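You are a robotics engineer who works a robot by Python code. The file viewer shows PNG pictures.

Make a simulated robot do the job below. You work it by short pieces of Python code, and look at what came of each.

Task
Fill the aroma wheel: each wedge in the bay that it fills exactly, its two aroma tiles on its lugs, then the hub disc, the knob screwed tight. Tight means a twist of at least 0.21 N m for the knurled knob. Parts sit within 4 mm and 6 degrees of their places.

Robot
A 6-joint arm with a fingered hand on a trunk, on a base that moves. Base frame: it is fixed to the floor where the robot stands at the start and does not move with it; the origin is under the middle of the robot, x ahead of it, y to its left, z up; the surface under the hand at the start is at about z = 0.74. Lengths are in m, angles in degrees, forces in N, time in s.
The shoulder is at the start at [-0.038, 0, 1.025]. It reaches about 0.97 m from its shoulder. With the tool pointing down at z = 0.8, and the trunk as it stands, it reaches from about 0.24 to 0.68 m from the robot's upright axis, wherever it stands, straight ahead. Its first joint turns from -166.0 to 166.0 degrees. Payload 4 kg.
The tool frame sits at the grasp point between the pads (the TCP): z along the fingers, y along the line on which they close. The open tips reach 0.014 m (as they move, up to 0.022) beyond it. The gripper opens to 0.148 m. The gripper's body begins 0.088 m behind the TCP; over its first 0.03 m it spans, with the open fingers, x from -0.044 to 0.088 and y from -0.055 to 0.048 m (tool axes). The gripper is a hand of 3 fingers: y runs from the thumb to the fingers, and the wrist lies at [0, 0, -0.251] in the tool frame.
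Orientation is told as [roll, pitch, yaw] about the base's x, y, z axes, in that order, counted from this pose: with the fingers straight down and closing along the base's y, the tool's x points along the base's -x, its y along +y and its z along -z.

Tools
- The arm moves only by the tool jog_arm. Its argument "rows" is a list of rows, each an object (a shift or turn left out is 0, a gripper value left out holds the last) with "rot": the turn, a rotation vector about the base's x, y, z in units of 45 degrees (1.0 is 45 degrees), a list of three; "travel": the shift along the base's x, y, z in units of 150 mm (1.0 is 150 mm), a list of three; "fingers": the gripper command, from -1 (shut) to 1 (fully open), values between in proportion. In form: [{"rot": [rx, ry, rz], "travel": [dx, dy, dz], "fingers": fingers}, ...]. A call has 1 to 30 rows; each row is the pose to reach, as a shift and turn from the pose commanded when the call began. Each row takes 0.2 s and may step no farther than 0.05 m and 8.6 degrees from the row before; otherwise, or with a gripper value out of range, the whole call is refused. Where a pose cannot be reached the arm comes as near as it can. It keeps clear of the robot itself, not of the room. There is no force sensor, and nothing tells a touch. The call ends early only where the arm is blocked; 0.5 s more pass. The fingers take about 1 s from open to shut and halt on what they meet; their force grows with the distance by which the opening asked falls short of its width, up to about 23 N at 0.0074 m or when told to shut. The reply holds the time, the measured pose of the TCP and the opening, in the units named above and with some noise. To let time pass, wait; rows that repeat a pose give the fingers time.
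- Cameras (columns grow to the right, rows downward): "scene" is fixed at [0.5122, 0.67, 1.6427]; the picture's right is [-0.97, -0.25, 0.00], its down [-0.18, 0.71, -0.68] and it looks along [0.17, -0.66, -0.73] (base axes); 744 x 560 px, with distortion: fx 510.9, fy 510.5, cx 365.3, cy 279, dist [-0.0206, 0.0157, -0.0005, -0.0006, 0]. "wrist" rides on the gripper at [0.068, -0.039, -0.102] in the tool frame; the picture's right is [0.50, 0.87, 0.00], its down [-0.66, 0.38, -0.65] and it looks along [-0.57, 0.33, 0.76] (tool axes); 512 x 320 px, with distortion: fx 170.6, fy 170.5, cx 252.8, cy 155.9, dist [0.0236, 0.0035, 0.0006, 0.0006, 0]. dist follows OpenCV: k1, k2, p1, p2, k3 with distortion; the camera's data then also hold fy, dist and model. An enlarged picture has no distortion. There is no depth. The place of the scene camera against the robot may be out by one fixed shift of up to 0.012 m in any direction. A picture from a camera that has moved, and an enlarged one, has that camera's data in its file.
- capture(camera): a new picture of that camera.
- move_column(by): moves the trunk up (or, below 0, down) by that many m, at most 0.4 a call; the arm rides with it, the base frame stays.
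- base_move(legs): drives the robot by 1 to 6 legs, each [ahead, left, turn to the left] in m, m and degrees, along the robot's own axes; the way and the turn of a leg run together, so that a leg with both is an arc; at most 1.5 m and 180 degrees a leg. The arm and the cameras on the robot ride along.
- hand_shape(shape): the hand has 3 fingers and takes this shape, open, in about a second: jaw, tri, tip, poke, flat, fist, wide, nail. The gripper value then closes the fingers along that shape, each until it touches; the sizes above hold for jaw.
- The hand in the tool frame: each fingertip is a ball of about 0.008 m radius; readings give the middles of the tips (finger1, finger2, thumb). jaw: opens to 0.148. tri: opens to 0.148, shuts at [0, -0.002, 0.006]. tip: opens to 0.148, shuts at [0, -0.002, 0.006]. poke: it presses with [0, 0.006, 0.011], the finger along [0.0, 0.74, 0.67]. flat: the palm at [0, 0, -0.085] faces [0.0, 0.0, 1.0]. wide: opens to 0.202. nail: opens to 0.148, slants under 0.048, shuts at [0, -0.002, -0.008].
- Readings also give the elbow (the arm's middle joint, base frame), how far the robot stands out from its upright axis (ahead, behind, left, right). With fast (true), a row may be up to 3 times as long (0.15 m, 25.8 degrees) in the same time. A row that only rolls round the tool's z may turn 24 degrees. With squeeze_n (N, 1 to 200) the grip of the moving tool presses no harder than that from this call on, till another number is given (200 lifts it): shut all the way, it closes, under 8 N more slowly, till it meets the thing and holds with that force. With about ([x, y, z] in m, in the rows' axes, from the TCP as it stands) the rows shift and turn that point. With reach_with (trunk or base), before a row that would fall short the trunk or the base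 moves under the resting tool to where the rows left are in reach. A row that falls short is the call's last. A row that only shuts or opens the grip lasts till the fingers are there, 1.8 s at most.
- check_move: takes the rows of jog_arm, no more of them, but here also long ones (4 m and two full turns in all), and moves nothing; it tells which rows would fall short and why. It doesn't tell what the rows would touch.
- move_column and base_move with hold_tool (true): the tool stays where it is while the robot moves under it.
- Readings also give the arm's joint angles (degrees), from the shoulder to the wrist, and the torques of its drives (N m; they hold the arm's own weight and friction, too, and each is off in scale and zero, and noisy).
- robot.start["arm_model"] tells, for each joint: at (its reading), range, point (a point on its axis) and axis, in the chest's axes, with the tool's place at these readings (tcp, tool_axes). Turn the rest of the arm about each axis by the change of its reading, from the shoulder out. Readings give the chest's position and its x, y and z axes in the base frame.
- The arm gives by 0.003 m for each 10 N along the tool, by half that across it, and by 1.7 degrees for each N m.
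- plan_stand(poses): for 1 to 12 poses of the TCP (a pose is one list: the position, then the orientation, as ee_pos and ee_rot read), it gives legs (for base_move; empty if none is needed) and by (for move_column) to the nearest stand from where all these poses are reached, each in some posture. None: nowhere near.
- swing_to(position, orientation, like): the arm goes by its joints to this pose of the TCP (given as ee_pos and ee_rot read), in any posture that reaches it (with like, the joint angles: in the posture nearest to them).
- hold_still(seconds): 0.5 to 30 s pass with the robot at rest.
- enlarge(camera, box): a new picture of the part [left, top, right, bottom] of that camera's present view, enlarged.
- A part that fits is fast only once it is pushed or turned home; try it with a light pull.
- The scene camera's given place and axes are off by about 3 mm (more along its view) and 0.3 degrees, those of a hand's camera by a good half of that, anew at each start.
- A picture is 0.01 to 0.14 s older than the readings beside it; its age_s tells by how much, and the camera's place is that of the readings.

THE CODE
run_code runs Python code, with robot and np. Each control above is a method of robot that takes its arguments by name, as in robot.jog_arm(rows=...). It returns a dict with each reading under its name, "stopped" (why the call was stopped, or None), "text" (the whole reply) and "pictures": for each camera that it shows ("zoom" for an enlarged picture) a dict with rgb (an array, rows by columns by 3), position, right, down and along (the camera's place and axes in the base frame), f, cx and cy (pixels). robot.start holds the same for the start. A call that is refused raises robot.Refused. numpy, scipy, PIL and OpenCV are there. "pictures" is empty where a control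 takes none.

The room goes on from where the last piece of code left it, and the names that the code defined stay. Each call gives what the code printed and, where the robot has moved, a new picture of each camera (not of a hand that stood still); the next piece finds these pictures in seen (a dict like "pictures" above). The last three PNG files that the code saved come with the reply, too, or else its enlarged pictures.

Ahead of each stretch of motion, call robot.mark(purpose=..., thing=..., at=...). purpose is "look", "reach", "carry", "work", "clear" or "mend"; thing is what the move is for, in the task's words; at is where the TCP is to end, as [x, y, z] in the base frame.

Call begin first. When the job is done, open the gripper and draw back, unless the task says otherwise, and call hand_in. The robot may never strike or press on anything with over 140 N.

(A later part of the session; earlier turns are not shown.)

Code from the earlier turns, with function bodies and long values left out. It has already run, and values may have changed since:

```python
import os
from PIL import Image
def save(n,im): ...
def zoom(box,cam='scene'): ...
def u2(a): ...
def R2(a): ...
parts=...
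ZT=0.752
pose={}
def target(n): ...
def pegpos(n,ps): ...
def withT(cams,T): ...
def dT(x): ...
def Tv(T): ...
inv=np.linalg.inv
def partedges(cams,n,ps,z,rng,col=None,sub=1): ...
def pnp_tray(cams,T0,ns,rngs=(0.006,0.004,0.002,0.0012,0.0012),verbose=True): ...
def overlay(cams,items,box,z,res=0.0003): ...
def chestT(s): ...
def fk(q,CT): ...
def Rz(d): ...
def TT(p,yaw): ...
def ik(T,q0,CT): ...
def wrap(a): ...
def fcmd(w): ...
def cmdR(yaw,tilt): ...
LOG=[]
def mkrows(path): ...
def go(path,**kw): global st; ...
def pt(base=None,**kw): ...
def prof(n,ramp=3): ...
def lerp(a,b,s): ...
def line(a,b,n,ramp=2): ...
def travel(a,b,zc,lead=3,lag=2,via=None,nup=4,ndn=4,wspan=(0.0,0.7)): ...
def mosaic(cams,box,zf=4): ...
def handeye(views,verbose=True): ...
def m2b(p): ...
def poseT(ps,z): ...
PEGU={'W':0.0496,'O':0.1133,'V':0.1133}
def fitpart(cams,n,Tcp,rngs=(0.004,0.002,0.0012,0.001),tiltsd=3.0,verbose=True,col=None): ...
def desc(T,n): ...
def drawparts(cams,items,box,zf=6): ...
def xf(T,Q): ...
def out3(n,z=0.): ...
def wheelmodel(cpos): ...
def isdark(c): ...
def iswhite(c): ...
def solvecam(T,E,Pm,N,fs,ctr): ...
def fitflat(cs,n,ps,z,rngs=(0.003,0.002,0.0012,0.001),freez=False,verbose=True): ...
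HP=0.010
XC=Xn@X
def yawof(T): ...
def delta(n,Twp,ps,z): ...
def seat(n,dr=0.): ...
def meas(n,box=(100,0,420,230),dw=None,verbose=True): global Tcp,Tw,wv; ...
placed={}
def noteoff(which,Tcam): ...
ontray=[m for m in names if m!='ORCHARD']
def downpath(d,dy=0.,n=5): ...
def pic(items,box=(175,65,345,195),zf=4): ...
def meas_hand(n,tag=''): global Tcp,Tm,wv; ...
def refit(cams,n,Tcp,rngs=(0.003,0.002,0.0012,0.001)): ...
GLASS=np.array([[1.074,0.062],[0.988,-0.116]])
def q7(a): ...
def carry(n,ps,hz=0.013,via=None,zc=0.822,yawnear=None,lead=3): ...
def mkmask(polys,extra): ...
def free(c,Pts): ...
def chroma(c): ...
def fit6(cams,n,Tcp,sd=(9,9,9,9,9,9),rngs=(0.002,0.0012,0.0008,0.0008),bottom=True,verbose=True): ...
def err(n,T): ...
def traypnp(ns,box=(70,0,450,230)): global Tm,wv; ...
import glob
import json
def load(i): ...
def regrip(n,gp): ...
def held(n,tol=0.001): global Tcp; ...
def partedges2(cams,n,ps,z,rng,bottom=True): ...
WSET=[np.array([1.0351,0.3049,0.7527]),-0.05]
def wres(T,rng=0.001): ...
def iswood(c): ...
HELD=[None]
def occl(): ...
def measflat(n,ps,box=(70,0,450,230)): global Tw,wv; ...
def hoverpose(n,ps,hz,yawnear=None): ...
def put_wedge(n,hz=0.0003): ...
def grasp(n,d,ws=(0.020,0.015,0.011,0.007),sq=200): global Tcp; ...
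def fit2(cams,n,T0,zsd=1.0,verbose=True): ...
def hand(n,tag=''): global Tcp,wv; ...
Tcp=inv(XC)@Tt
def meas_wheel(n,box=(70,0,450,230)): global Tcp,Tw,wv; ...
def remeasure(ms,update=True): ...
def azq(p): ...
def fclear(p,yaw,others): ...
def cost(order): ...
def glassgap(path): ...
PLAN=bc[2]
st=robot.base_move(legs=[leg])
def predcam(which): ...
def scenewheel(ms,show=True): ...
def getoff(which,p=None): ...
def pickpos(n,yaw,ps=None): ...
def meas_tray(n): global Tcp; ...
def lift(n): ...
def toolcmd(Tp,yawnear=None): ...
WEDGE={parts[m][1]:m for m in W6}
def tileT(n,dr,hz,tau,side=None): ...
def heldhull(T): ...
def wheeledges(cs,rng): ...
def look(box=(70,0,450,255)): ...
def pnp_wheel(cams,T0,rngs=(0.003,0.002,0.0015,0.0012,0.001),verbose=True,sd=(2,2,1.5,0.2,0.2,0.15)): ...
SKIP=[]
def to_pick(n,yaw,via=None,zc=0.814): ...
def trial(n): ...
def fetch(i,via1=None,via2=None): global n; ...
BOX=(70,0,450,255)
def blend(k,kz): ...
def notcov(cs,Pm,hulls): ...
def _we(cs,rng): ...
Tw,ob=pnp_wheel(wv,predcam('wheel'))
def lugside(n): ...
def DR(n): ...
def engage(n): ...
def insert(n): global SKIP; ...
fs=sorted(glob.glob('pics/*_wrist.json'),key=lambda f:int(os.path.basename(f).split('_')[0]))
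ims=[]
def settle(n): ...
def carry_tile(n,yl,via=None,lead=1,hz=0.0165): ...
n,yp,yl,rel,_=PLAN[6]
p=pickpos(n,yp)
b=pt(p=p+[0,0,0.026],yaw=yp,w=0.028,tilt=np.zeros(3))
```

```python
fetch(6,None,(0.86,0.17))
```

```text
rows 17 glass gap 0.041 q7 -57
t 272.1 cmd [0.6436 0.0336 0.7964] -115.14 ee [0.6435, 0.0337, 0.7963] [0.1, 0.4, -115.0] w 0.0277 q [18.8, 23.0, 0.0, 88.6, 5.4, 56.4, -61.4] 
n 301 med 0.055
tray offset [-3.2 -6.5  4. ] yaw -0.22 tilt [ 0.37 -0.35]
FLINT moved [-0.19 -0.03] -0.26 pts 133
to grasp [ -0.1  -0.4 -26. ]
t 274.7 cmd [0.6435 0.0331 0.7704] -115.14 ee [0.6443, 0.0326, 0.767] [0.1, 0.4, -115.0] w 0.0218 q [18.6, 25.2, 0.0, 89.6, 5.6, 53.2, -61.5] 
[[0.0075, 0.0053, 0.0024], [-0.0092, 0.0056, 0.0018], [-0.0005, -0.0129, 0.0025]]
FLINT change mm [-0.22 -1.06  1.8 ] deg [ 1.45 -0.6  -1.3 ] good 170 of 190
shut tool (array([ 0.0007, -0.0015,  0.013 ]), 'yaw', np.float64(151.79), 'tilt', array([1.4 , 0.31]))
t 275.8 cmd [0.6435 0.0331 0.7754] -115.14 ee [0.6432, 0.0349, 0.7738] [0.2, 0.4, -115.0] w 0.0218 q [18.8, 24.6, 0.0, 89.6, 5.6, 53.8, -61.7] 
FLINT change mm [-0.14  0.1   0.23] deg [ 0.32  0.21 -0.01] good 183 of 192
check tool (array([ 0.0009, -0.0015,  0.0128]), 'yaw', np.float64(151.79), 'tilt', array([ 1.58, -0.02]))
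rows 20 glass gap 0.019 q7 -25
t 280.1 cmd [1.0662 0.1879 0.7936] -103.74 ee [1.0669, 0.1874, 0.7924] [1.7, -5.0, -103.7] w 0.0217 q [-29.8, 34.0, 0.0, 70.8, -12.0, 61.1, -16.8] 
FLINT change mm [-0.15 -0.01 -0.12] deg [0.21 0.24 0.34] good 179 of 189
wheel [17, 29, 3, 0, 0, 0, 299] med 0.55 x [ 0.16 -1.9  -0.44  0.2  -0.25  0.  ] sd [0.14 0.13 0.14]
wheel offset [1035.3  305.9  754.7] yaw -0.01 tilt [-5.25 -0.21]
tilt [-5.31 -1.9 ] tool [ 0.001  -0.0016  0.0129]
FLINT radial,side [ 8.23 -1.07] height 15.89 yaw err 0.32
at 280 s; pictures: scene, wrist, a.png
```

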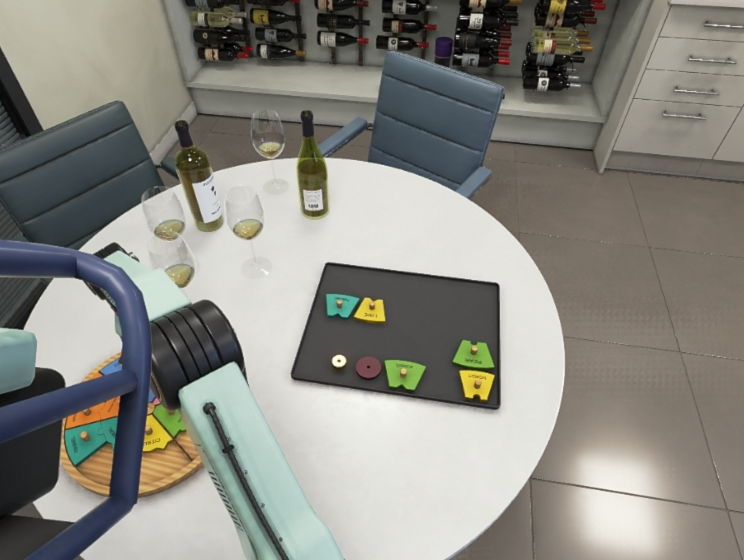

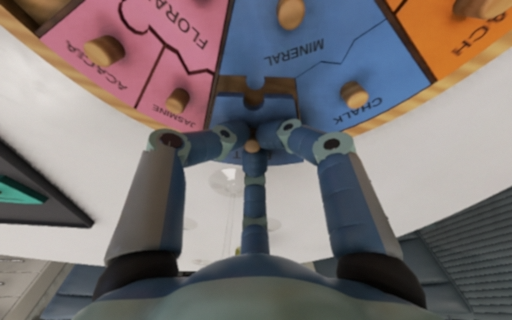

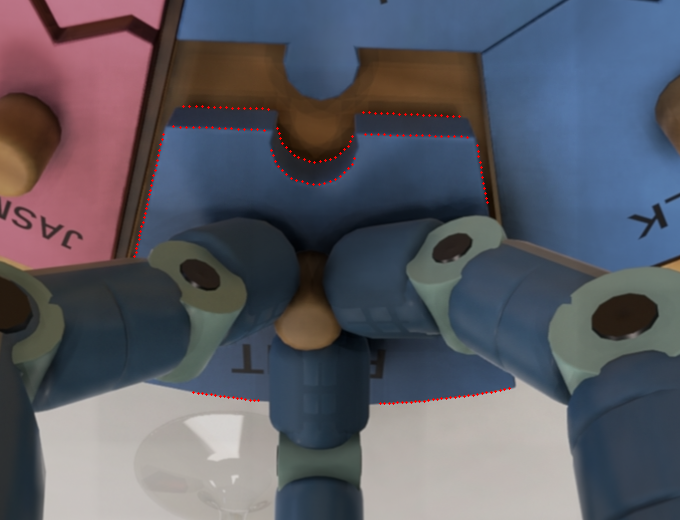

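```python
insert(n)
```

```text
t 281.9 cmd [1.0649 0.1956 0.7848] -104.1 ee [1.0635, 0.1961, 0.7854] [1.5, -5.5, -104.2] w 0.0217 q [-30.5, 33.4, 0.0, 73.5, -13.0, 59.1, -14.9] 
FLINT change mm [ 0.35 -0.12 -0.57] deg [ 0.21 -0.49 -0.29] good 148 of 184
wheel [11, 26, 9, 0, 0, 0, 268] med 0.67 x [-0.38 -0.2   0.27  0.13 -0.08  0.01] sd [0.16 0.14 0.14]
wheel offset [1035.8  305.   754.2] yaw -0.03 tilt [-5.59  0.09]
tilt [-6.09 -1.92] tool [ 0.0006 -0.0015  0.0135]
FLINT radial,side [-0.11 -0.86] height 7.11 yaw err -0.29
171 MINERAL radial,side [-0.43 -0.07] height 0.2 yaw err -0.19
t 283.9 cmd [1.0657 0.1941 0.7781] -103.72 ee [1.0652, 0.1939, 0.7761] [-2.1, 0.1, -103.5] w 0.026 q [-28.8, 37.9, 0.0, 65.5, -7.5, 67.2, -20.2] 
wheel [3, 46, 15, 0, 0, 0, 351] med 0.5 x [-0.21 -0.2  -0.67  0.1  -0.03  0.08] sd [0.12 0.11 0.11]
wheel offset [1035.8  305.1  755. ] yaw -0.16 tilt [0.59 1.98]
FLINT change [-0.23 -0.8  -0.14 -0.59 -0.59  0.06] sd [0.12 0.06 0.21 0.17 0.19 0.13] pts 124 0 med 0.049 p80 0.1
free z 0.0099 tilt [-0.72  0.42]
FLINT radial,side [-0.52 -0.71] height 0.2 yaw err 0.16
at 284 s; pictures: scene, wrist, a.png
```

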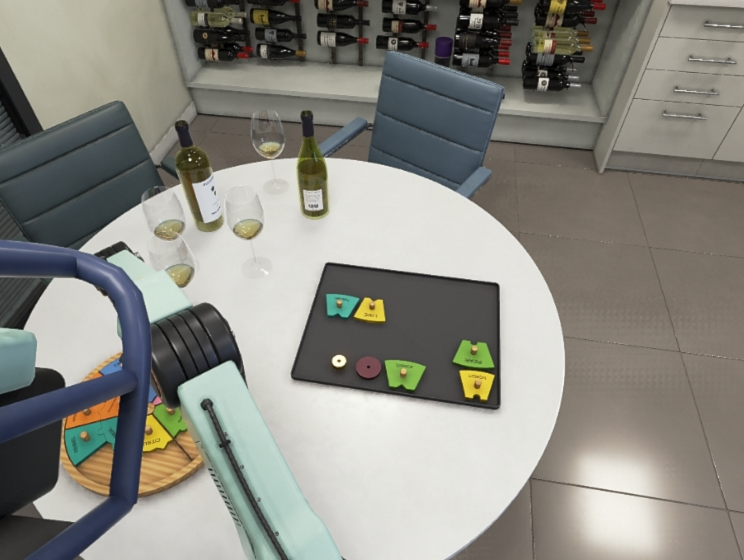

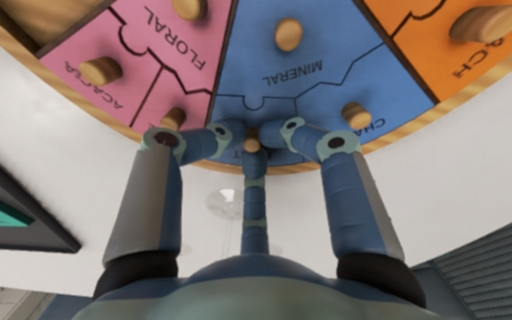

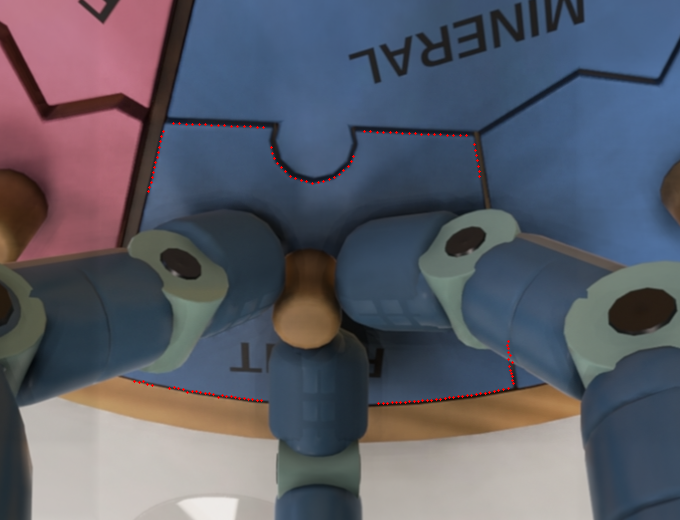

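```python
n,yp,yl,rel,_=PLAN[7]
p=pickpos(n,yp);b=pt(p=p+[0,0,0.026],yaw=yp,w=0.028,tilt=np.zeros(3))
print(glassgap([pt()]))
for via in (None,(0.85,0.17),(0.88,0.20)):
    path=travel(pt(),b,0.814,lead=3,lag=2,via=via,nup=4,ndn=4);print(via,len(path),[round(glassgap([a]),3) for a in path])
```

```text
0.025392333023683503
None 19 [np.float64(0.025), np.float64(0.025), np.float64(0.025), np.float64(0.025), np.float64(0.025), np.float64(0.036), np.float64(0.058), np.float64(0.089), np.float64(0.124), np.float64(0.162), np.float64(0.201), np.float64(0.242), np.float64(0.277), np.float64(0.308), np.float64(0.336), np.float64(0.354), np.float64(0.361), np.float64(0.361), np.float64(0.361)]
(0.85, 0.17) 19 [np.float64(0.025), np.float64(0.025), np.float64(0.025), np.float64(0.026), np.float64(0.03), np.float64(0.044), np.float64(0.069), np.float64(0.099), np.float64(0.133), np.float64(0.17), np.float64(0.208), np.float64(0.247), np.float64(0.285), np.float64(0.313), np.float64(0.338), np.float64(0.355), np.float64(0.361), np.float64(0.361), np.float64(0.361)]
(0.88, 0.2) 19 [np.float64(0.025), np.float64(0.025), np.float64(0.025), np.float64(0.03), np.float64(0.041), np.float64(0.061), np.float64(0.086), np.float64(0.115), np.float64(0.146), np.float64(0.18), np.float64(0.216), np.float64(0.253), np.float64(0.291), np.float64(0.318), np.float64(0.34), np.float64(0.355), np.float64(0.361), np.float64(0.361), np.float64(0.361)]
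at 284 s; pictures: none, as the robot has not moved
```

```python
fetch(7,(0.85,0.16),None)
```

```text
rows 19 glass gap 0.025 q7 -64
t 288.2 cmd [0.5759 0.1018 0.7964] -115.07 ee [0.5762, 0.1017, 0.7957] [0.4, 0.3, -114.7] w 0.026 q [26.6, 14.0, 0.0, 105.4, 8.3, 49.4, -71.7] 
n 212 med 0.041
tray offset [-2.8 -5.5  3.9] yaw -0.46 tilt [ 0.07 -0.49]
QUINCE moved [ 0.02 -0.9 ] 0.49 pts 39
to grasp [  0.2  -0.8 -26. ]
t 290.4 cmd [0.5761 0.101  0.7704] -115.07 ee [0.5758, 0.1018, 0.7885] [0.3, -0.4, -114.6] w 0.0301 q [26.3, 14.9, 0.0, 105.4, 7.9, 48.0, -71.3] 
[[0.0099, 0.0061, -0.0001], [-0.0081, 0.0053, -0.0002], [-0.0001, -0.0119, -0.0014]]
QUINCE change mm [-3.13  0.28 -0.15] deg [ 0.42 -0.24 -0.42] good 37 of 50
shut tool (array([ 0.0038, -0.0018,  0.015 ]), 'yaw', np.float64(150.38), 'tilt', array([0.07, 0.27]))
Traceback (most recent call last):
  File "code108", line 1, in <module>
    fetch(7,(0.85,0.16),None)
    ~~~~~^^^^^^^^^^^^^^^^^^^^
  File "code91", line 14, in fetch
    n,yp,yl,rel,_=PLAN[i];d=to_pick(n,yp,via1);assert grasp(n,d),'grip off centre';assert trial(n),'slipping'
                                                      ~~~~~^^^^^
AssertionError: grip off centre
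at 290 s; pictures: scene, wrist, a.png
```

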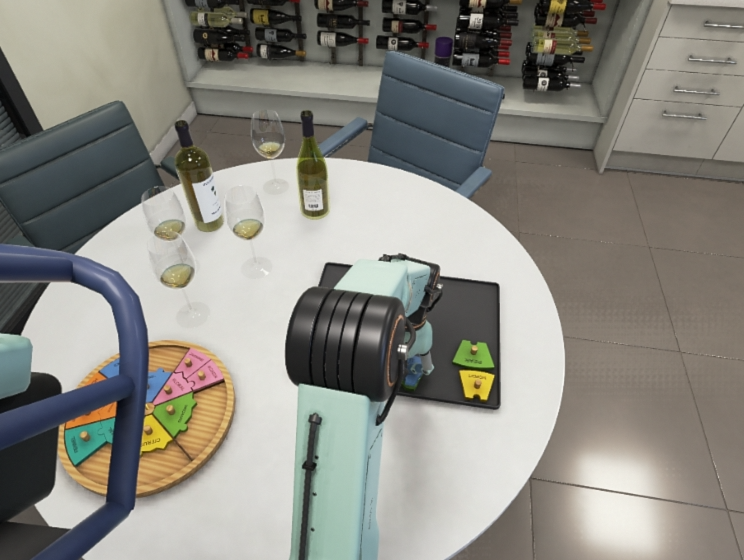

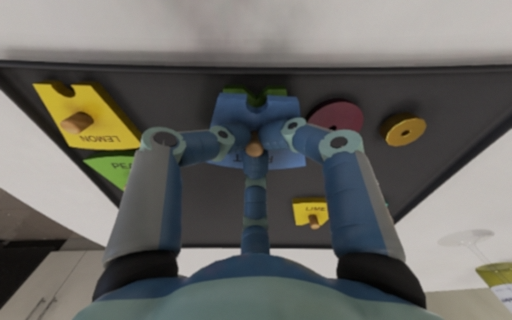

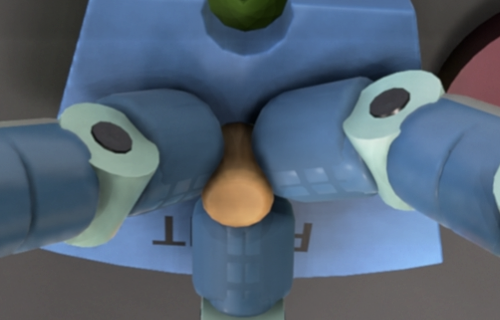

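```python
a=pt();robot.mark(purpose='mend',thing='FLINT tile',at=(a['p']+[0,0,0.034]).tolist())
go(line(a,pt(p=a['p']+[0,0,0.034]),5));print(st['fingertips'])
wv=look((70,0,450,255))
```

```text
t 291.8 cmd [0.5761 0.101  0.8044] -115.07 ee [0.5758, 0.1002, 0.8033] [0.4, 0.3, -114.8] w 0.0256 q [26.7, 13.4, 0.0, 104.7, 8.1, 50.5, -71.5] 
[[0.0105, 0.005, 0.0007], [-0.0077, 0.0048, 0.0007], [-0.0001, -0.013, 0.002]]
at 292 s; pictures: scene, wrist, 1732_zoom.png, 1733_zoom.png, 1734_zoom.png
```

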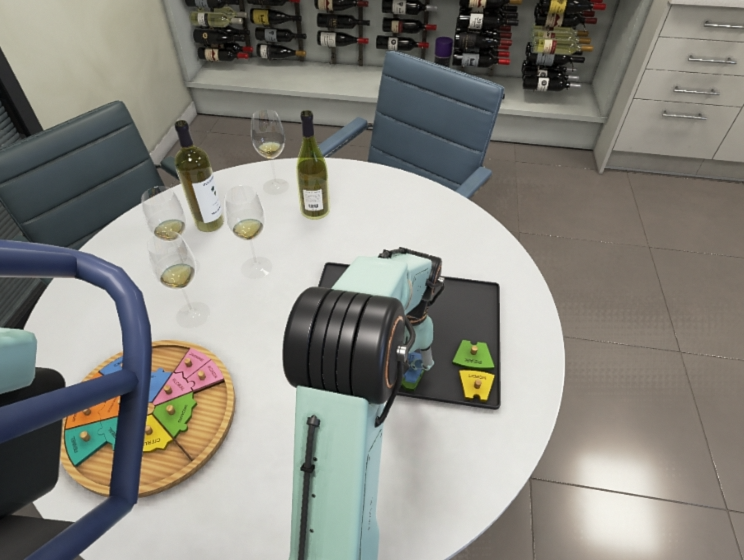

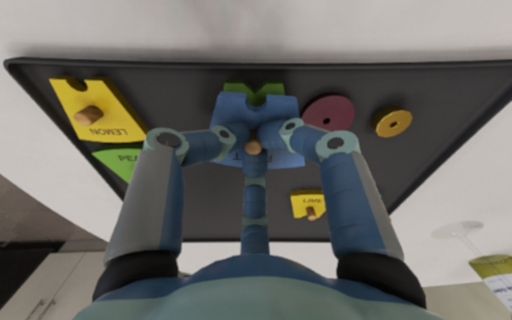

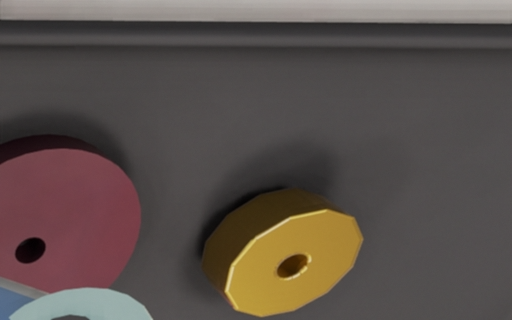

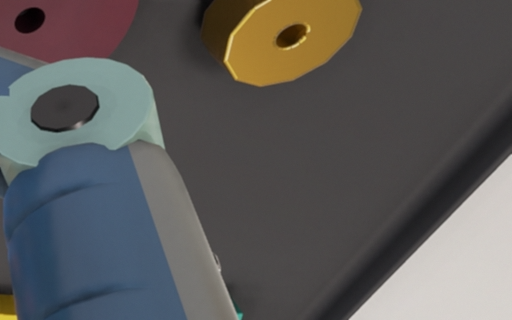

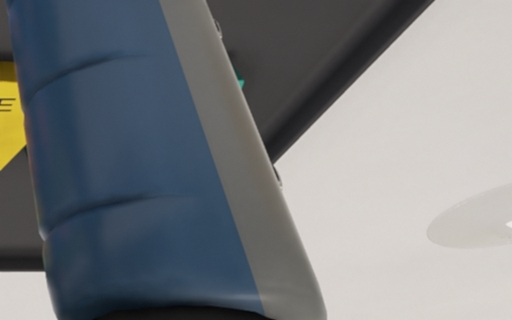

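```python
n='FLINT';HELD[0]=n
T0=np.eye(4);T0[:3,:3]=(XC@Tcp)[:3,:3];T0[:3,3]=np.array([0.0015,-0.0015,0.0115])-T0[:3,:3]@[PEGU[parts[n][0]],0,0]
Tcp=inv(XC)@T0
im=hand(n,'now');q=fit6.last;pic([xf(Tcp,q[0])])
placed.pop('FLINT',None)
scenewheel(list(placed))
for l in LOG[-14:]: print(l[0]['w'],l[1]['grip_width'],l[1]['fingertips'])
```

```text
FLINT change mm [-0.27  0.56  2.11] deg [ 2.4  -0.47 -2.64] good 176 of 192
now tool (array([ 0.002 , -0.0011,  0.0094]), 'yaw', np.float64(153.02), 'tilt', array([ 2.41, -0.46]))
wheel moved mm [ 0.05 -0.01] 145
ORCHARD 242 radial,side [-0.26 -0.35] yaw -0.05 med 0.09
MINERAL 119 radial,side [-0.92 -0.23] yaw -0.08 med 0.04
CITRUS 119 radial,side [1.55 1.2 ] yaw -0.49 med 0.03
STONE FRUIT 63 radial,side [-1.28  0.07] yaw -0.09 med 0.01
FLORAL 199 radial,side [-1.28 -0.45] yaw 0.06 med 0.03
HERBAL 100 radial,side [-0.97  0.35] yaw 0.02 med 0.02
APRICOT 114 radial,side [-1.47  0.29] yaw 0.11 med 0.03
FENNEL 240 radial,side [-1.34  0.19] yaw 0.01 med 0.07
PEACH 31 radial,side [ 0.77 -0.79] yaw -0.15 med 0.02
ACACIA 202 radial,side [ 0.86 -0.79] yaw -0.01 med 0.07
CHALK not seen
JASMINE 192 radial,side [0.95 0.13] yaw 0.4 med 0.04
0.007 0.0214 [[0.0091, 0.0059, 0.0018], [-0.009, 0.0045, 0.0027], [-0.0001, -0.0115, 0.0025]]
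0.007 0.0214 [[0.0091, 0.0059, 0.0018], [-0.009, 0.0045, 0.0027], [-0.0001, -0.0115, 0.0025]]
0.007 0.0214 [[0.0084, 0.0046, 0.0023], [-0.009, 0.0045, 0.0027], [-0.0001, -0.0115, 0.0025]]
0.007 0.0215 [[0.0101, 0.0049, 0.0014], [-0.009, 0.0045, 0.0027], [-0.0001, -0.0115, 0.0025]]
0.028 0.0268 [[0.0117, 0.0062, 0.0023], [-0.0117, 0.0063, 0.0019], [-0.0004, -0.0169, 0.0028]]
0.028 0.0277 [[0.018, 0.0114, 0.0062], [-0.0183, 0.0098, 0.0059], [0.0003, -0.0221, 0.0062]]
0.007 0.0218 [[0.0075, 0.0053, 0.0024], [-0.0092, 0.0056, 0.0018], [-0.0005, -0.0129, 0.0025]]
0.007 0.0218 [[0.0075, 0.0053, 0.0024], [-0.0092, 0.0056, 0.0018], [-0.0005, -0.0129, 0.0025]]
0.007 0.0217 [[0.0088, 0.0056, 0.0022], [-0.0089, 0.0053, 0.002], [-0.0005, -0.0129, 0.0025]]
0.007 0.0217 [[0.0088, 0.0056, 0.0022], [-0.0089, 0.0053, 0.002], [-0.0005, -0.0129, 0.0025]]
0.028 0.026 [[0.011, 0.0061, 0.0028], [-0.0117, 0.0065, 0.0027], [-0.0005, -0.0157, 0.0036]]
0.028 0.026 [[0.0106, 0.0056, 0.0022], [-0.0117, 0.0071, 0.0024], [-0.0002, -0.0141, 0.0021]]
0.007 0.0301 [[0.0099, 0.0061, -0.0001], [-0.0081, 0.0053, -0.0002], [-0.0001, -0.0119, -0.0014]]
0.007 0.0256 [[0.0105, 0.005, 0.0007], [-0.0077, 0.0048, 0.0007], [-0.0001, -0.013, 0.002]]
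at 292 s; pictures: a.png
```

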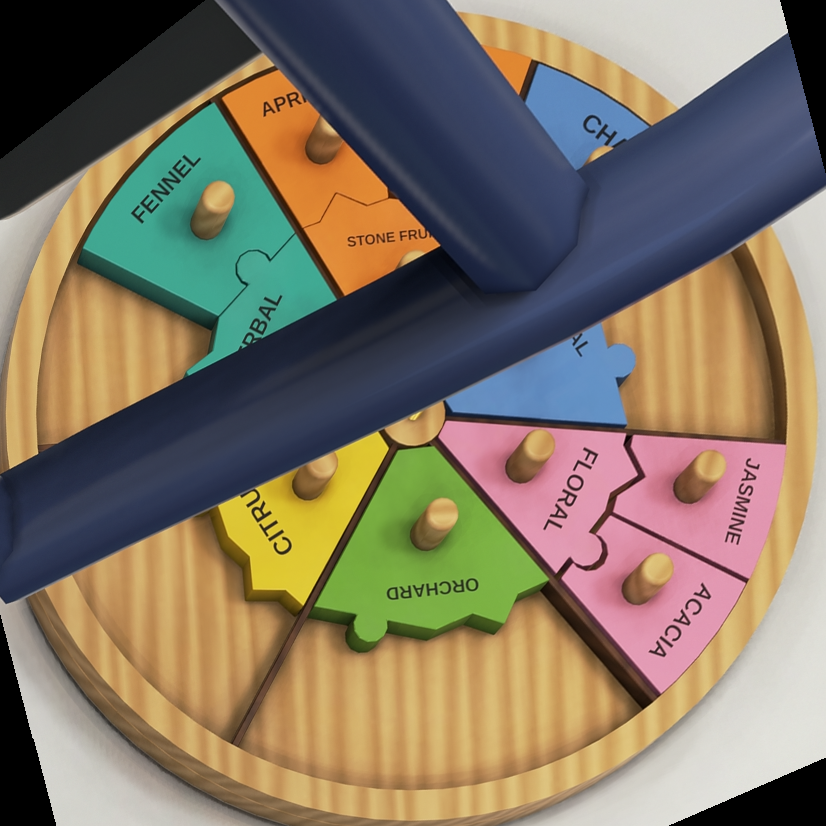

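```python
def settle(n):
    a=pt();C=toolcmd(tileT(n,0.0,0.0036,5));Dd=toolcmd(tileT(n,0.0,0.0004,0))
    zt=xf(XC@Tcp,np.array([PEGU[parts[n][0]],0,0]))[2];up=float(np.clip(0.0135-zt,0,0.003))
    return [lerp(a,C,0.45),C,lerp(C,Dd,0.55),Dd,Dd,pt(Dd,w=0.038,p=Dd['p']+[0,0,up])]+([pt(Dd,w=0.038,p=Dd['p']+[0,0,up])] if up>0.0015 else [])
def insert(n):
    global SKIP
    base=WSET[0].copy();blend(0.4,0.4)
    go(engage(n));w=WEDGE[parts[n][1]];SKIP=[w];meas_wheel(n,BOX);remeasure([w],False);SKIP=[]
    T=Tw@Tcp;pm=xf(T,np.array([0.1133,0,-HP/2]));e=(pm[:2]-pegpos(n,seat(n)))@R2(target(n)[2])*1000
    assert -2.2<e[0]<1.4 and abs(e[1])<1.8 and abs(wrap(yawof(T)-np.degrees(target(n)[2])))<2.5 and pm[2]-HP/2<0.0098,('not engaged',e,pm[2])
    blend(0.6,0.4);go(settle(n));print(st['fingertips']);SKIP=[n];z,tl=measflat(n,seat(n),BOX);SKIP=[]
    WSET[0]=0.7*base+0.3*WSET[0];assert z<0.0115 and abs(tl).max()<1.8,'not flat'
    assert st['grip_width']>0.035,'fingers not open'
n='FLINT';yl=PLAN[6][2]
b=toolcmd(tileT(n,DR(n),0.0165,6,0.7*lugside(n)),yl);path=travel(pt(),b,0.826,lead=1,lag=3,via=(0.85,0.18),nup=3,ndn=5)
print(b,len(path),round(glassgap(path),3),q7(b));assert glassgap(path)>0.016
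robot.mark(purpose='mend',thing='FLINT tile',at=toolcmd(tileT(n,0,0,0),yl)['p'].tolist())
go(path);meas_wheel(n,(70,0,450,255));remeasure(['MINERAL','CHALK'])
```

```text
{'p': array([1.06587012, 0.18691296, 0.79032644]), 'yaw': np.float64(-102.56312001639554), 'tilt': array([-5.73864739,  0.94087308,  0.        ]), 'w': np.float64(0.007)} 18 0.018 -26.041530520516076
t 295.8 cmd [1.0659 0.1869 0.7903] -102.56 ee [1.0667, 0.1883, 0.7896] [0.6, -5.5, -102.6] w 0.0259 q [-30.2, 34.6, 0.0, 70.1, -12.9, 61.8, -17.1] 
FLINT change mm [ 0.09 -0.23 -0.17] deg [-0.44 -0.32  0.94] good 179 of 191
wheel [2, 29, 1, 0, 0, 0, 315] med 0.52 x [ 0.99  0.06 -0.18  0.16 -0.27 -0.11] sd [0.13 0.13 0.15]
wheel offset [1034.6  304.2  754.5] yaw 0.07 tilt [-5.57  0.68]
tilt [-6.06 -1.43] tool [ 0.0018 -0.0013  0.0096]
FLINT radial,side [ 6.78 -0.  ] height 16.13 yaw err 0.8
150 MINERAL radial,side [-0.38 -0.47] height 0.2 yaw err -0.18
103 CHALK radial,side [-0.11 -0.48] height 0.2 yaw err -0.07
at 296 s; pictures: scene, wrist, a.png
```

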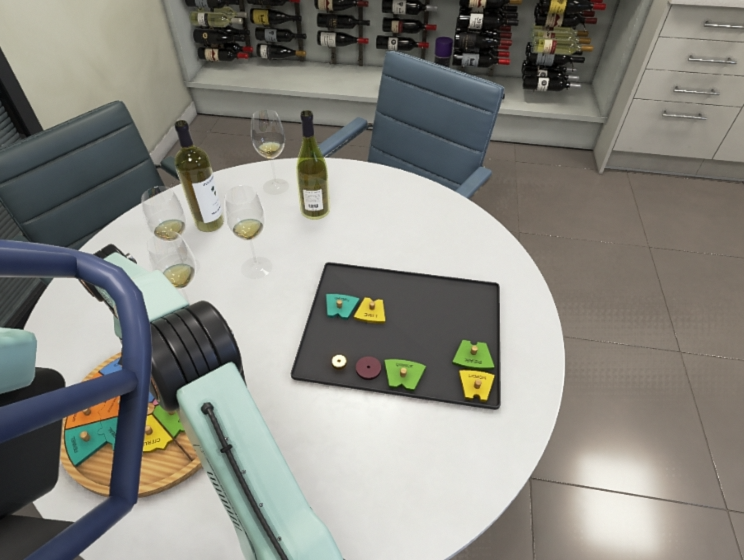

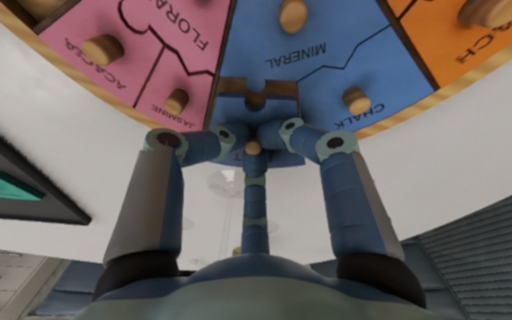

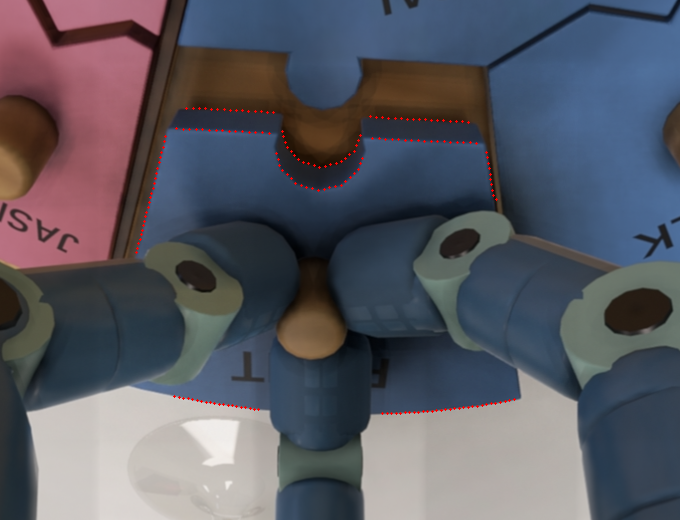

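```python
insert(n)
```

```text
t 297.9 cmd [1.0643 0.194  0.7815] -103.47 ee [1.0649, 0.194, 0.7803] [0.8, -4.8, -103.1] w 0.0265 q [-30.2, 34.4, 0.0, 72.2, -12.4, 60.0, -16.5] 
FLINT change mm [ 0.04 -0.33  0.18] deg [-0.1  -0.11 -0.14] good 141 of 167
wheel [2, 26, 1, 0, 0, 0, 254] med 0.53 x [ 0.42 -0.89 -0.69  0.17 -0.09  0.1 ] sd [0.16 0.13 0.14]
wheel offset [1034.7  305.2  755.1] yaw -0.15 tilt [-5.1  0.5]
tilt [-5.75 -1.53] tool [ 0.0016 -0.0016  0.0094]
FLINT radial,side [ 0.37 -0.38] height 6.87 yaw err -0.05
165 MINERAL radial,side [-0.17 -0.08] height 0.2 yaw err -0.2
t 299.7 cmd [1.0648 0.1931 0.7774] -103.23 ee [1.0648, 0.194, 0.7757] [-1.8, 0.3, -103.1] w 0.0359 q [-28.5, 37.9, 0.0, 65.7, -7.2, 66.9, -21.0] 
[[0.0147, 0.0082, 0.0012], [-0.0139, 0.0078, 0.0021], [0.0009, -0.0187, 0.0014]]
wheel [3, 45, 11, 0, 0, 0, 351] med 0.42 x [-0.95 -0.48 -0.82  0.14 -0.15  0.03] sd [0.11 0.1  0.11]
wheel offset [1035.9  305.3  755.5] yaw -0.11 tilt [0.79 1.88]
FLINT change [ 0.17 -0.84 -0.02  0.03 -0.65 -0.26] sd [0.11 0.05 0.19 0.13 0.17 0.11] pts 143 0 med 0.029 p80 0.08
free z 0.01 tilt [-0.62 -0.19]
FLINT radial,side [ 0.27 -0.84] height 0.2 yaw err -0.26
at 300 s; pictures: scene, wrist, a.png
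```

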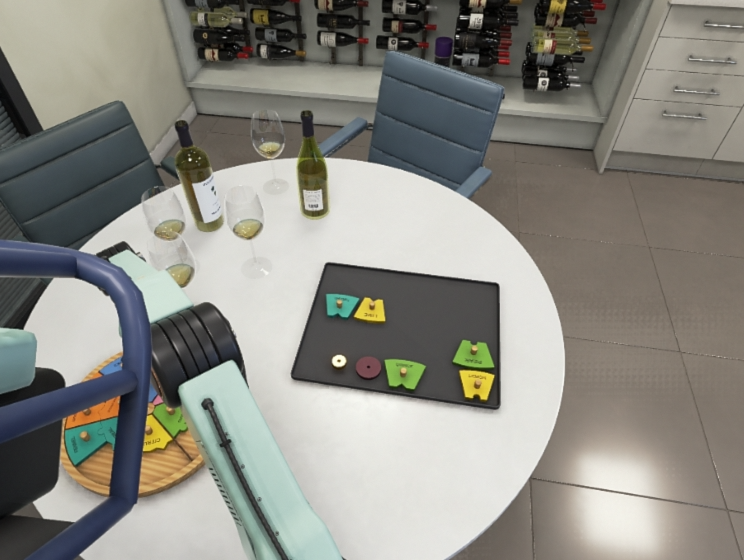

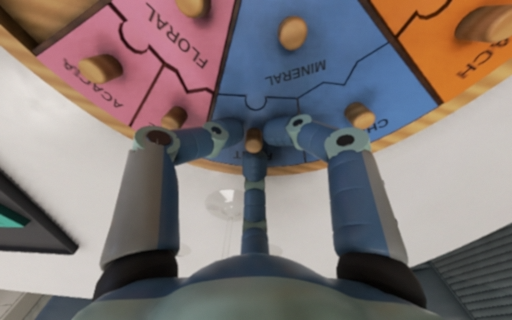

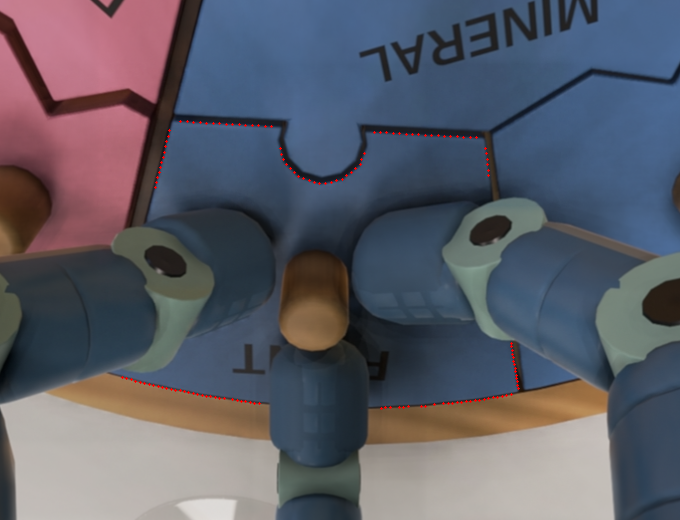

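```python
def fetch(i,via1=None,via2=None):
    global n
    n,yp,yl,rel,_=PLAN[i];d=to_pick(n,yp,via1)
    assert (abs(fit6.last[1])<0.2).sum()>80 and min(np.hypot(*t[:2]) for t in st['fingertips'])>0.0185,'view of the tile blocked'
    assert grasp(n,d),'grip off centre';assert trial(n),'slipping'
    carry_tile(n,yl,via2,lead=4);meas_wheel(n,(70,0,450,255))
def to_pick(n,yaw,via=None,zc=0.814):
    p=pickpos(n,yaw);b=pt(p=p+[0,0,0.026],yaw=yaw,w=0.028,tilt=np.zeros(3));path=travel(pt(),b,zc,lead=3,lag=2,via=via,nup=4,ndn=4)
    print('rows',len(path),'glass gap',round(glassgap(path),3),'q7',round(q7(b)));assert glassgap(path)>0.021 and abs(q7(b))<160
    robot.mark(purpose='reach',thing=n+' tile',at=p.tolist());HELD[0]=None
    if len(path)>30: go(path[:len(path)//2]);go(path[len(path)//2:])
    else: go(path)
    print(st['fingertips'])
    return meas_tray(n)
# QUINCE's place on the tray anew, from the scene camera (it may have shifted under FLINT)
cz=[zoom([345,330,469,423])]
ps,z,ob=fitflat(cz,'QUINCE',pose['QUINCE'],ZT,verbose=False);print('shift',((pegpos('QUINCE',ps)-pegpos('QUINCE',pose['QUINCE']))*1000).round(2),np.degrees(ps[2]-pose['QUINCE'][2]))
```

```text
shift [ 0.34 -0.78] -0.48492048725074555
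at 300 s; pictures: 1801_zoom.png
```

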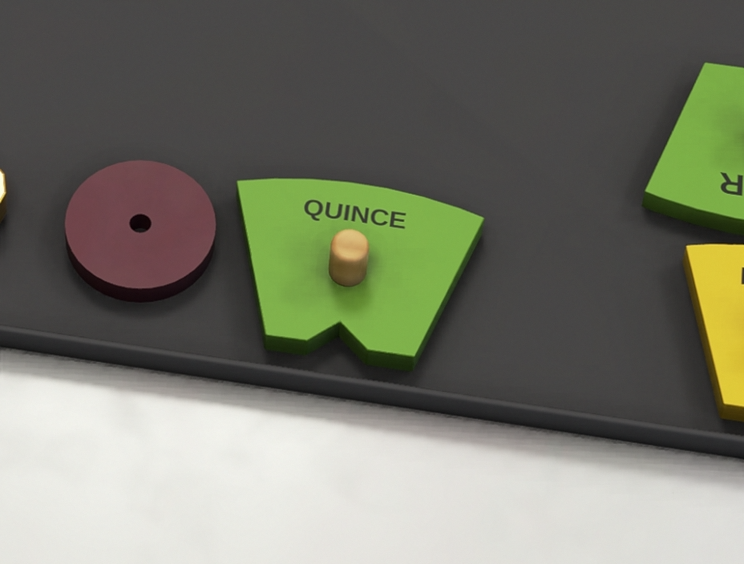

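```python
pose['QUINCE']=ps
fetch(7,(0.85,0.16),None)
```

```text
rows 19 glass gap 0.024 q7 -64
t 304.0 cmd [0.5763 0.1001 0.7964] -115.07 ee [0.5774, 0.101, 0.7964] [0.1, 0.0, -114.9] w 0.0279 q [26.2, 14.0, 0.0, 105.2, 7.7, 49.3, -70.7] 
[[0.0186, 0.0109, 0.005], [-0.0189, 0.0107, 0.0057], [0.0001, -0.0221, 0.0063]]
n 283 med 0.06
tray offset [-4.3 -6.   3.1] yaw -0.26 tilt [ 0.05 -0.12]
QUINCE moved [-0.04  0.03] -0.18 pts 142
to grasp [ -0.4  -0.1 -26. ]
t 306.8 cmd [0.5759 0.1    0.7704] -115.07 ee [0.5756, 0.0989, 0.7708] [0.1, 0.0, -114.9] w 0.0216 q [26.1, 16.5, 0.0, 106.2, 8.1, 45.8, -71.2] 
[[0.0087, 0.0056, 0.0019], [-0.0092, 0.0058, 0.0017], [-0.0003, -0.0137, 0.0032]]
QUINCE change mm [-0.45 -1.25  0.37] deg [ 1.59 -0.49 -1.21] good 147 of 159
shut tool (array([ 0.0008, -0.0018,  0.0144]), 'yaw', np.float64(151.65), 'tilt', array([ 1.54, -0.24]))
t 307.9 cmd [0.5759 0.1    0.7754] -115.07 ee [0.5759, 0.0994, 0.7738] [0.1, 0.0, -114.9] w 0.0216 q [26.1, 16.1, 0.0, 106.2, 8.0, 46.3, -71.2] 
QUINCE change mm [-0.03  0.02 -0.08] deg [ 0.25 -0.09  0.03] good 145 of 160
check tool (array([ 0.0008, -0.0018,  0.0145]), 'yaw', np.float64(151.62), 'tilt', array([ 1.81, -0.28]))
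rows 19 glass gap 0.136 q7 53
t 312.1 cmd [0.9278 0.2558 0.7954] -184.92 ee [0.9291, 0.2557, 0.7938] [1.5, -5.4, 175.3] w 0.0218 q [-26.7, 16.7, 0.0, 101.3, -12.2, 54.6, 63.5] 
QUINCE change mm [-0.1   0.04  0.54] deg [ 0.28  0.68 -1.16] good 129 of 159
wheel [18, 30, 33, 33, 0, 0, 297] med 0.59 x [ 1.2   0.2  -0.88 -0.22 -0.24  0.27] sd [0.11 0.12 0.12]
wheel offset [1034.2  304.2  755.3] yaw -0.28 tilt [-0.82  5.37]
tilt [-2.62  4.5 ] tool [ 0.0009 -0.0018  0.014 ]
QUINCE radial,side [3.15 0.12] height 16.12 yaw err -0.92
at 312 s; pictures: scene, wrist, a.png
```

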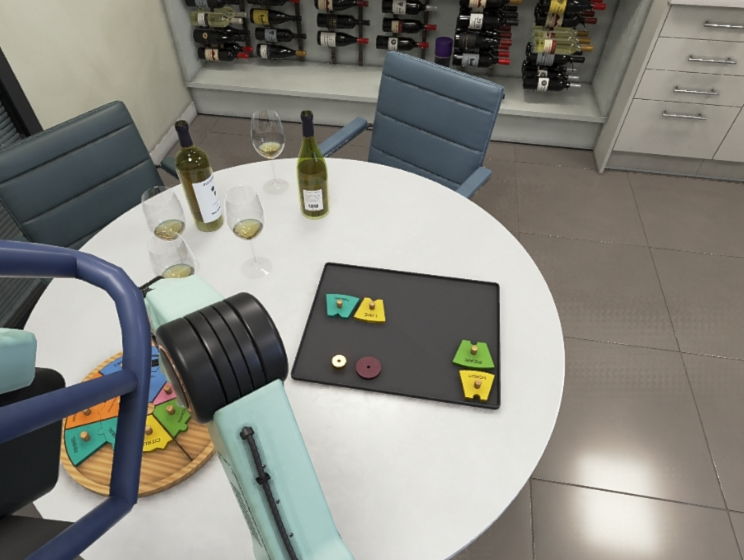

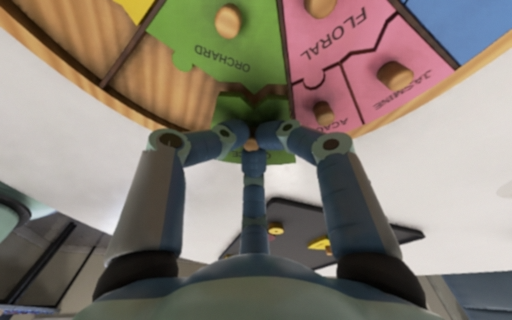

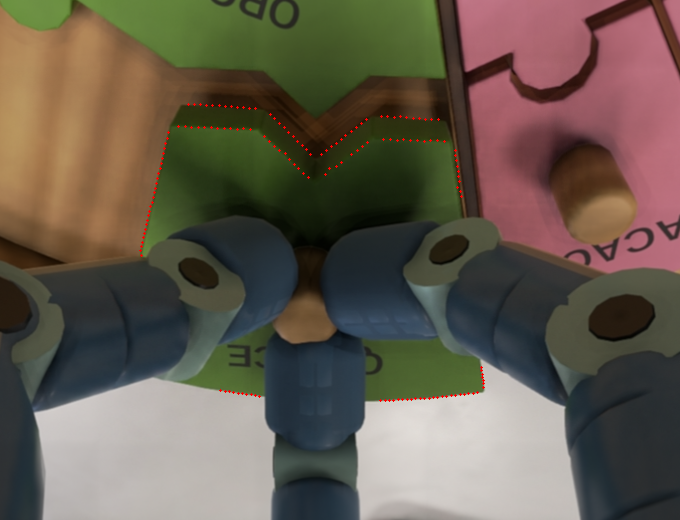

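```python
insert(n)
```

```text
t 314.0 cmd [0.9321 0.2576 0.7861] -183.79 ee [0.9329, 0.2582, 0.7838] [1.2, -6.3, 176.2] w 0.0218 q [-27.4, 18.1, 0.0, 100.9, -13.0, 54.5, 63.9] 
QUINCE change mm [-0.01  0.02  0.27] deg [-0.01 -0.13 -0.12] good 102 of 161
wheel [15, 29, 31, 33, 0, 0, 229] med 0.48 x [ 0.09  0.14 -0.32 -0.16 -0.16 -0.03] sd [0.11 0.13 0.12]
wheel offset [1034.8  304.1  755.1] yaw 0.02 tilt [-0.76  6.22]
tilt [-2.6   5.45] tool [ 0.0009 -0.0018  0.0137]
QUINCE radial,side [-0.8  -0.17] height 7.31 yaw err -0.17
136 ORCHARD radial,side [-0.86 -0.12] height 0.2 yaw err 0.05
t 316.0 cmd [0.9301 0.2567 0.7789] -183.57 ee [0.9305, 0.2569, 0.7786] [-1.5, -0.7, 176.6] w 0.0379 q [-24.2, 16.7, 0.0, 103.9, -6.1, 49.2, 56.2] 
[[0.0209, 0.0117, 0.0043], [-0.0223, 0.012, 0.0049], [-0.0002, -0.0263, 0.0043]]
wheel [13, 43, 34, 37, 0, 0, 299] med 0.52 x [-0.4   0.49  0.56 -0.23 -0.22  0.28] sd [0.09 0.1  0.1 ]
wheel offset [1035.3  303.7  754.3] yaw -0.37 tilt [1.6  0.56]
QUINCE change [ 0.14 -0.99  0.51  0.74  0.08  1.2 ] sd [0.15 0.05 0.25 0.15 0.2  0.12] pts 126 0 med 0.05 p80 0.14
free z 0.0105 tilt [-0.64 -0.37]
QUINCE radial,side [ 0.17 -0.9 ] height 0.2 yaw err 1.1
at 316 s; pictures: scene, wrist, a.png
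```

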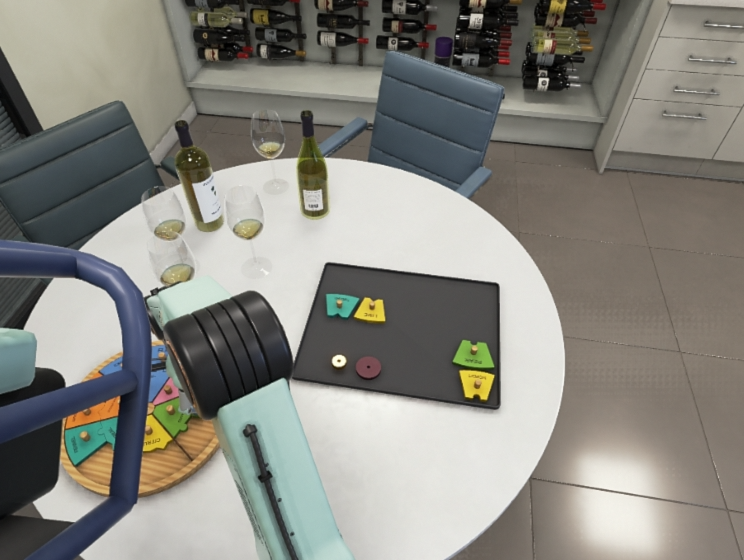

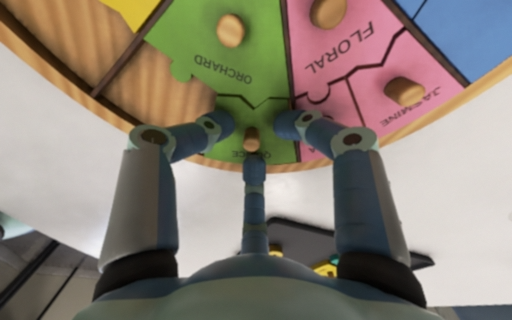

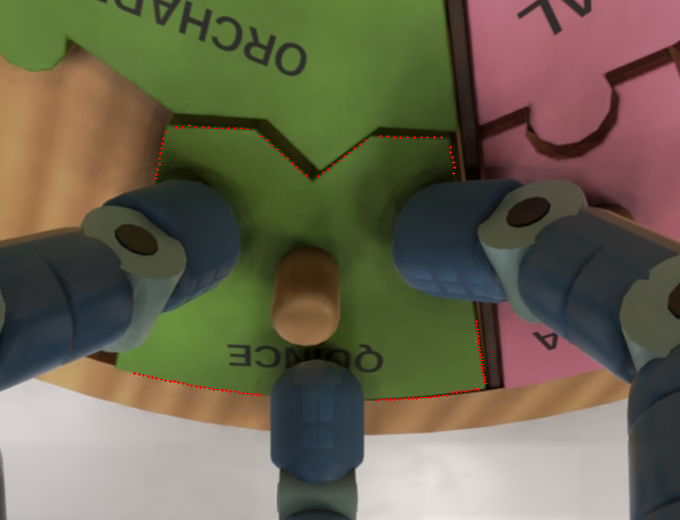

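```python
fetch(8)
```

```text
rows 16 glass gap 0.099 q7 21
t 319.5 cmd [ 0.7518 -0.0401  0.7964] -185.07 ee [0.7523, -0.0411, 0.794] [0.0, 0.3, 175.3] w 0.0276 q [9.4, 37.7, 0.0, 60.2, 2.6, 69.1, 19.8] 
[[0.0186, 0.0115, 0.0058], [-0.0185, 0.0111, 0.0059], [-0.0003, -0.0217, 0.0067]]
n 134 med 0.046
tray offset [-3.4 -6.8  4.1] yaw -0.42 tilt [-0.18 -0.29]
THYME moved [-0.03 -0.02] 0.11 pts 104
to grasp [ -0.   -0.4 -26. ]
t 321.8 cmd [ 0.7517 -0.0405  0.7704] -185.07 ee [0.7517, -0.0407, 0.768] [0.1, 0.3, 175.3] w 0.0205 q [9.4, 38.9, 0.0, 62.5, 2.6, 65.7, 19.5] 
[[0.0095, 0.0053, 0.0019], [-0.0084, 0.007, 0.0027], [0.0005, -0.0116, 0.0034]]
THYME change mm [0.11 0.47 2.13] deg [-0.55 -1.03 -0.42] good 118 of 179
shut tool (array([ 0.0015, -0.0005,  0.0127]), 'yaw', np.float64(80.73), 'tilt', array([0.95, 0.67]))
t 322.9 cmd [ 0.7517 -0.0405  0.7754] -185.07 ee [0.7523, -0.0394, 0.7746] [0.1, 0.3, 175.3] w 0.0205 q [9.3, 38.6, 0.0, 62.2, 2.6, 66.2, 19.7] 
THYME change mm [-0.03 -0.42 -0.48] deg [-0.43 -0.84 -0.28] good 175 of 180
check tool (array([ 0.0011, -0.0004,  0.0131]), 'yaw', np.float64(80.99), 'tilt', array([1.84, 0.96]))
rows 30 glass gap 0.105 q7 -89
t 329.3 cmd [1.0582 0.4191 0.7941] -19.88 ee [1.0591, 0.4198, 0.7929] [4.4, 1.8, -19.8] w 0.0208 q [-47.3, 22.2, 0.0, 96.4, -6.3, 54.4, -84.8] 
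THYME change mm [-0.15 -0.11 -0.17] deg [-0.26 -0.01 -0.17] good 161 of 177
wheel [33, 41, 19, 38, 0, 0, 419] med 0.61 x [ 1.45 -0.65  0.18  0.13 -0.12  0.19] sd [0.08 0.11 0.16]
wheel offset [1033.7  305.   754.4] yaw -0.34 tilt [4.61 0.29]
tilt [ 5.97 -1.48] tool [ 0.0009 -0.0005  0.0133]
THYME radial,side [ 3.97 -1.25] height 16.47 yaw err 0.03
at 329 s; pictures: scene, wrist, a.png
```

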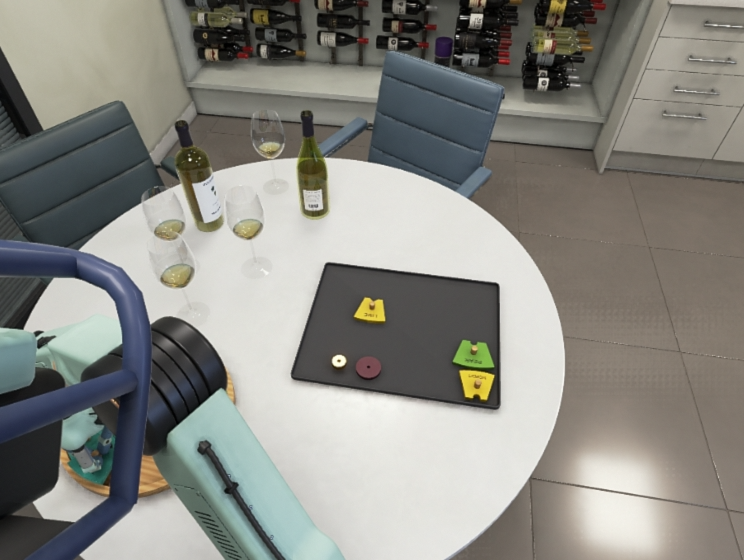

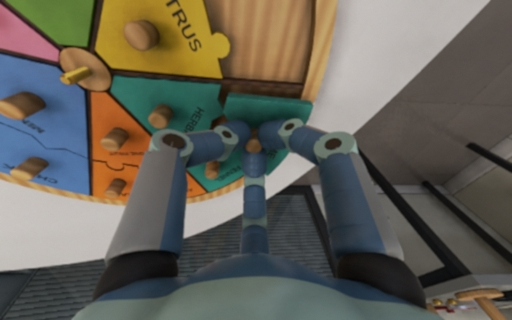

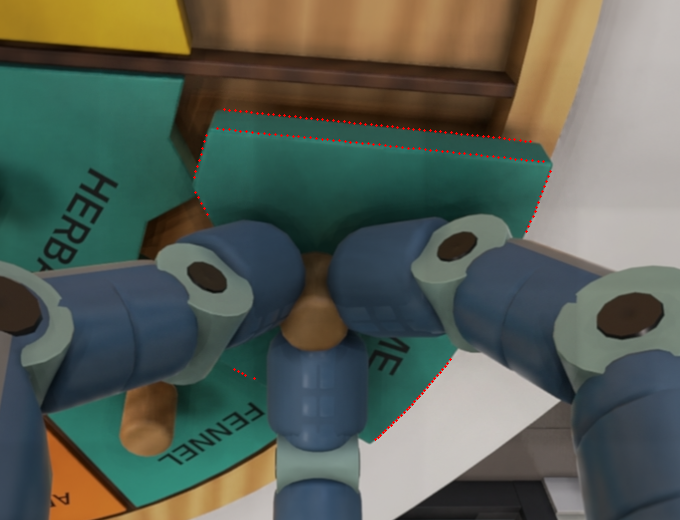

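```python
remeasure(['HERBAL','FENNEL']);insert(n)
```

```text
115 HERBAL radial,side [-1.09  0.55] height 0.2 yaw err 0.12
70 FENNEL radial,side [-1.46  0.07] height 0.2 yaw err -0.0
t 331.2 cmd [1.0568 0.4145 0.7851] -19.69 ee [1.0568, 0.4148, 0.7837] [4.1, 2.2, -19.7] w 0.0208 q [-46.6, 23.1, 0.0, 96.5, -6.6, 53.8, -85.2] 
THYME change mm [-0.13  0.46  0.27] deg [ 0.41 -0.18  0.51] good 168 of 179
wheel [30, 54, 0, 38, 0, 0, 341] med 0.55 x [-0.12 -0.63 -0.37  0.06  0.05  0.  ] sd [0.08 0.12 0.15]
wheel offset [1034.7  305.3  754.9] yaw -0.16 tilt [4.58 0.7 ]
tilt [ 6.19 -0.71] tool [ 0.0014 -0.0007  0.0131]
THYME radial,side [-1.42  0.73] height 7.26 yaw err 0.51
108 HERBAL radial,side [-1.14  0.7 ] height 0.2 yaw err 0.15
t 333.7 cmd [1.0576 0.4169 0.7785] -20.29 ee [1.059, 0.4173, 0.7781] [-1.8, 0.7, -20.3] w 0.0387 q [-49.7, 23.3, 0.0, 98.0, -14.7, 52.0, -76.4] 
[[0.0226, 0.0135, 0.0056], [-0.0218, 0.0126, 0.005], [-0.0004, -0.0272, 0.0052]]
wheel [26, 53, 0, 39, 0, 0, 434] med 0.63 x [ 0.85 -0.36  0.73  0.15 -0.16 -0.03] sd [0.08 0.09 0.15]
wheel offset [1033.8  305.4  753.9] yaw -0.04 tilt [-1.46  1.27]
THYME change [ 0.03 -0.08  1.16  0.5   0.06  0.04] sd [0.1  0.28 0.49 0.39 0.39 0.14] pts 113 0 med 0.024 p80 0.05
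free z 0.0112 tilt [0.03 0.5 ]
THYME radial,side [ 0.16 -0.62] height 0.2 yaw err 0.3
at 334 s; pictures: scene, wrist, a.png
```

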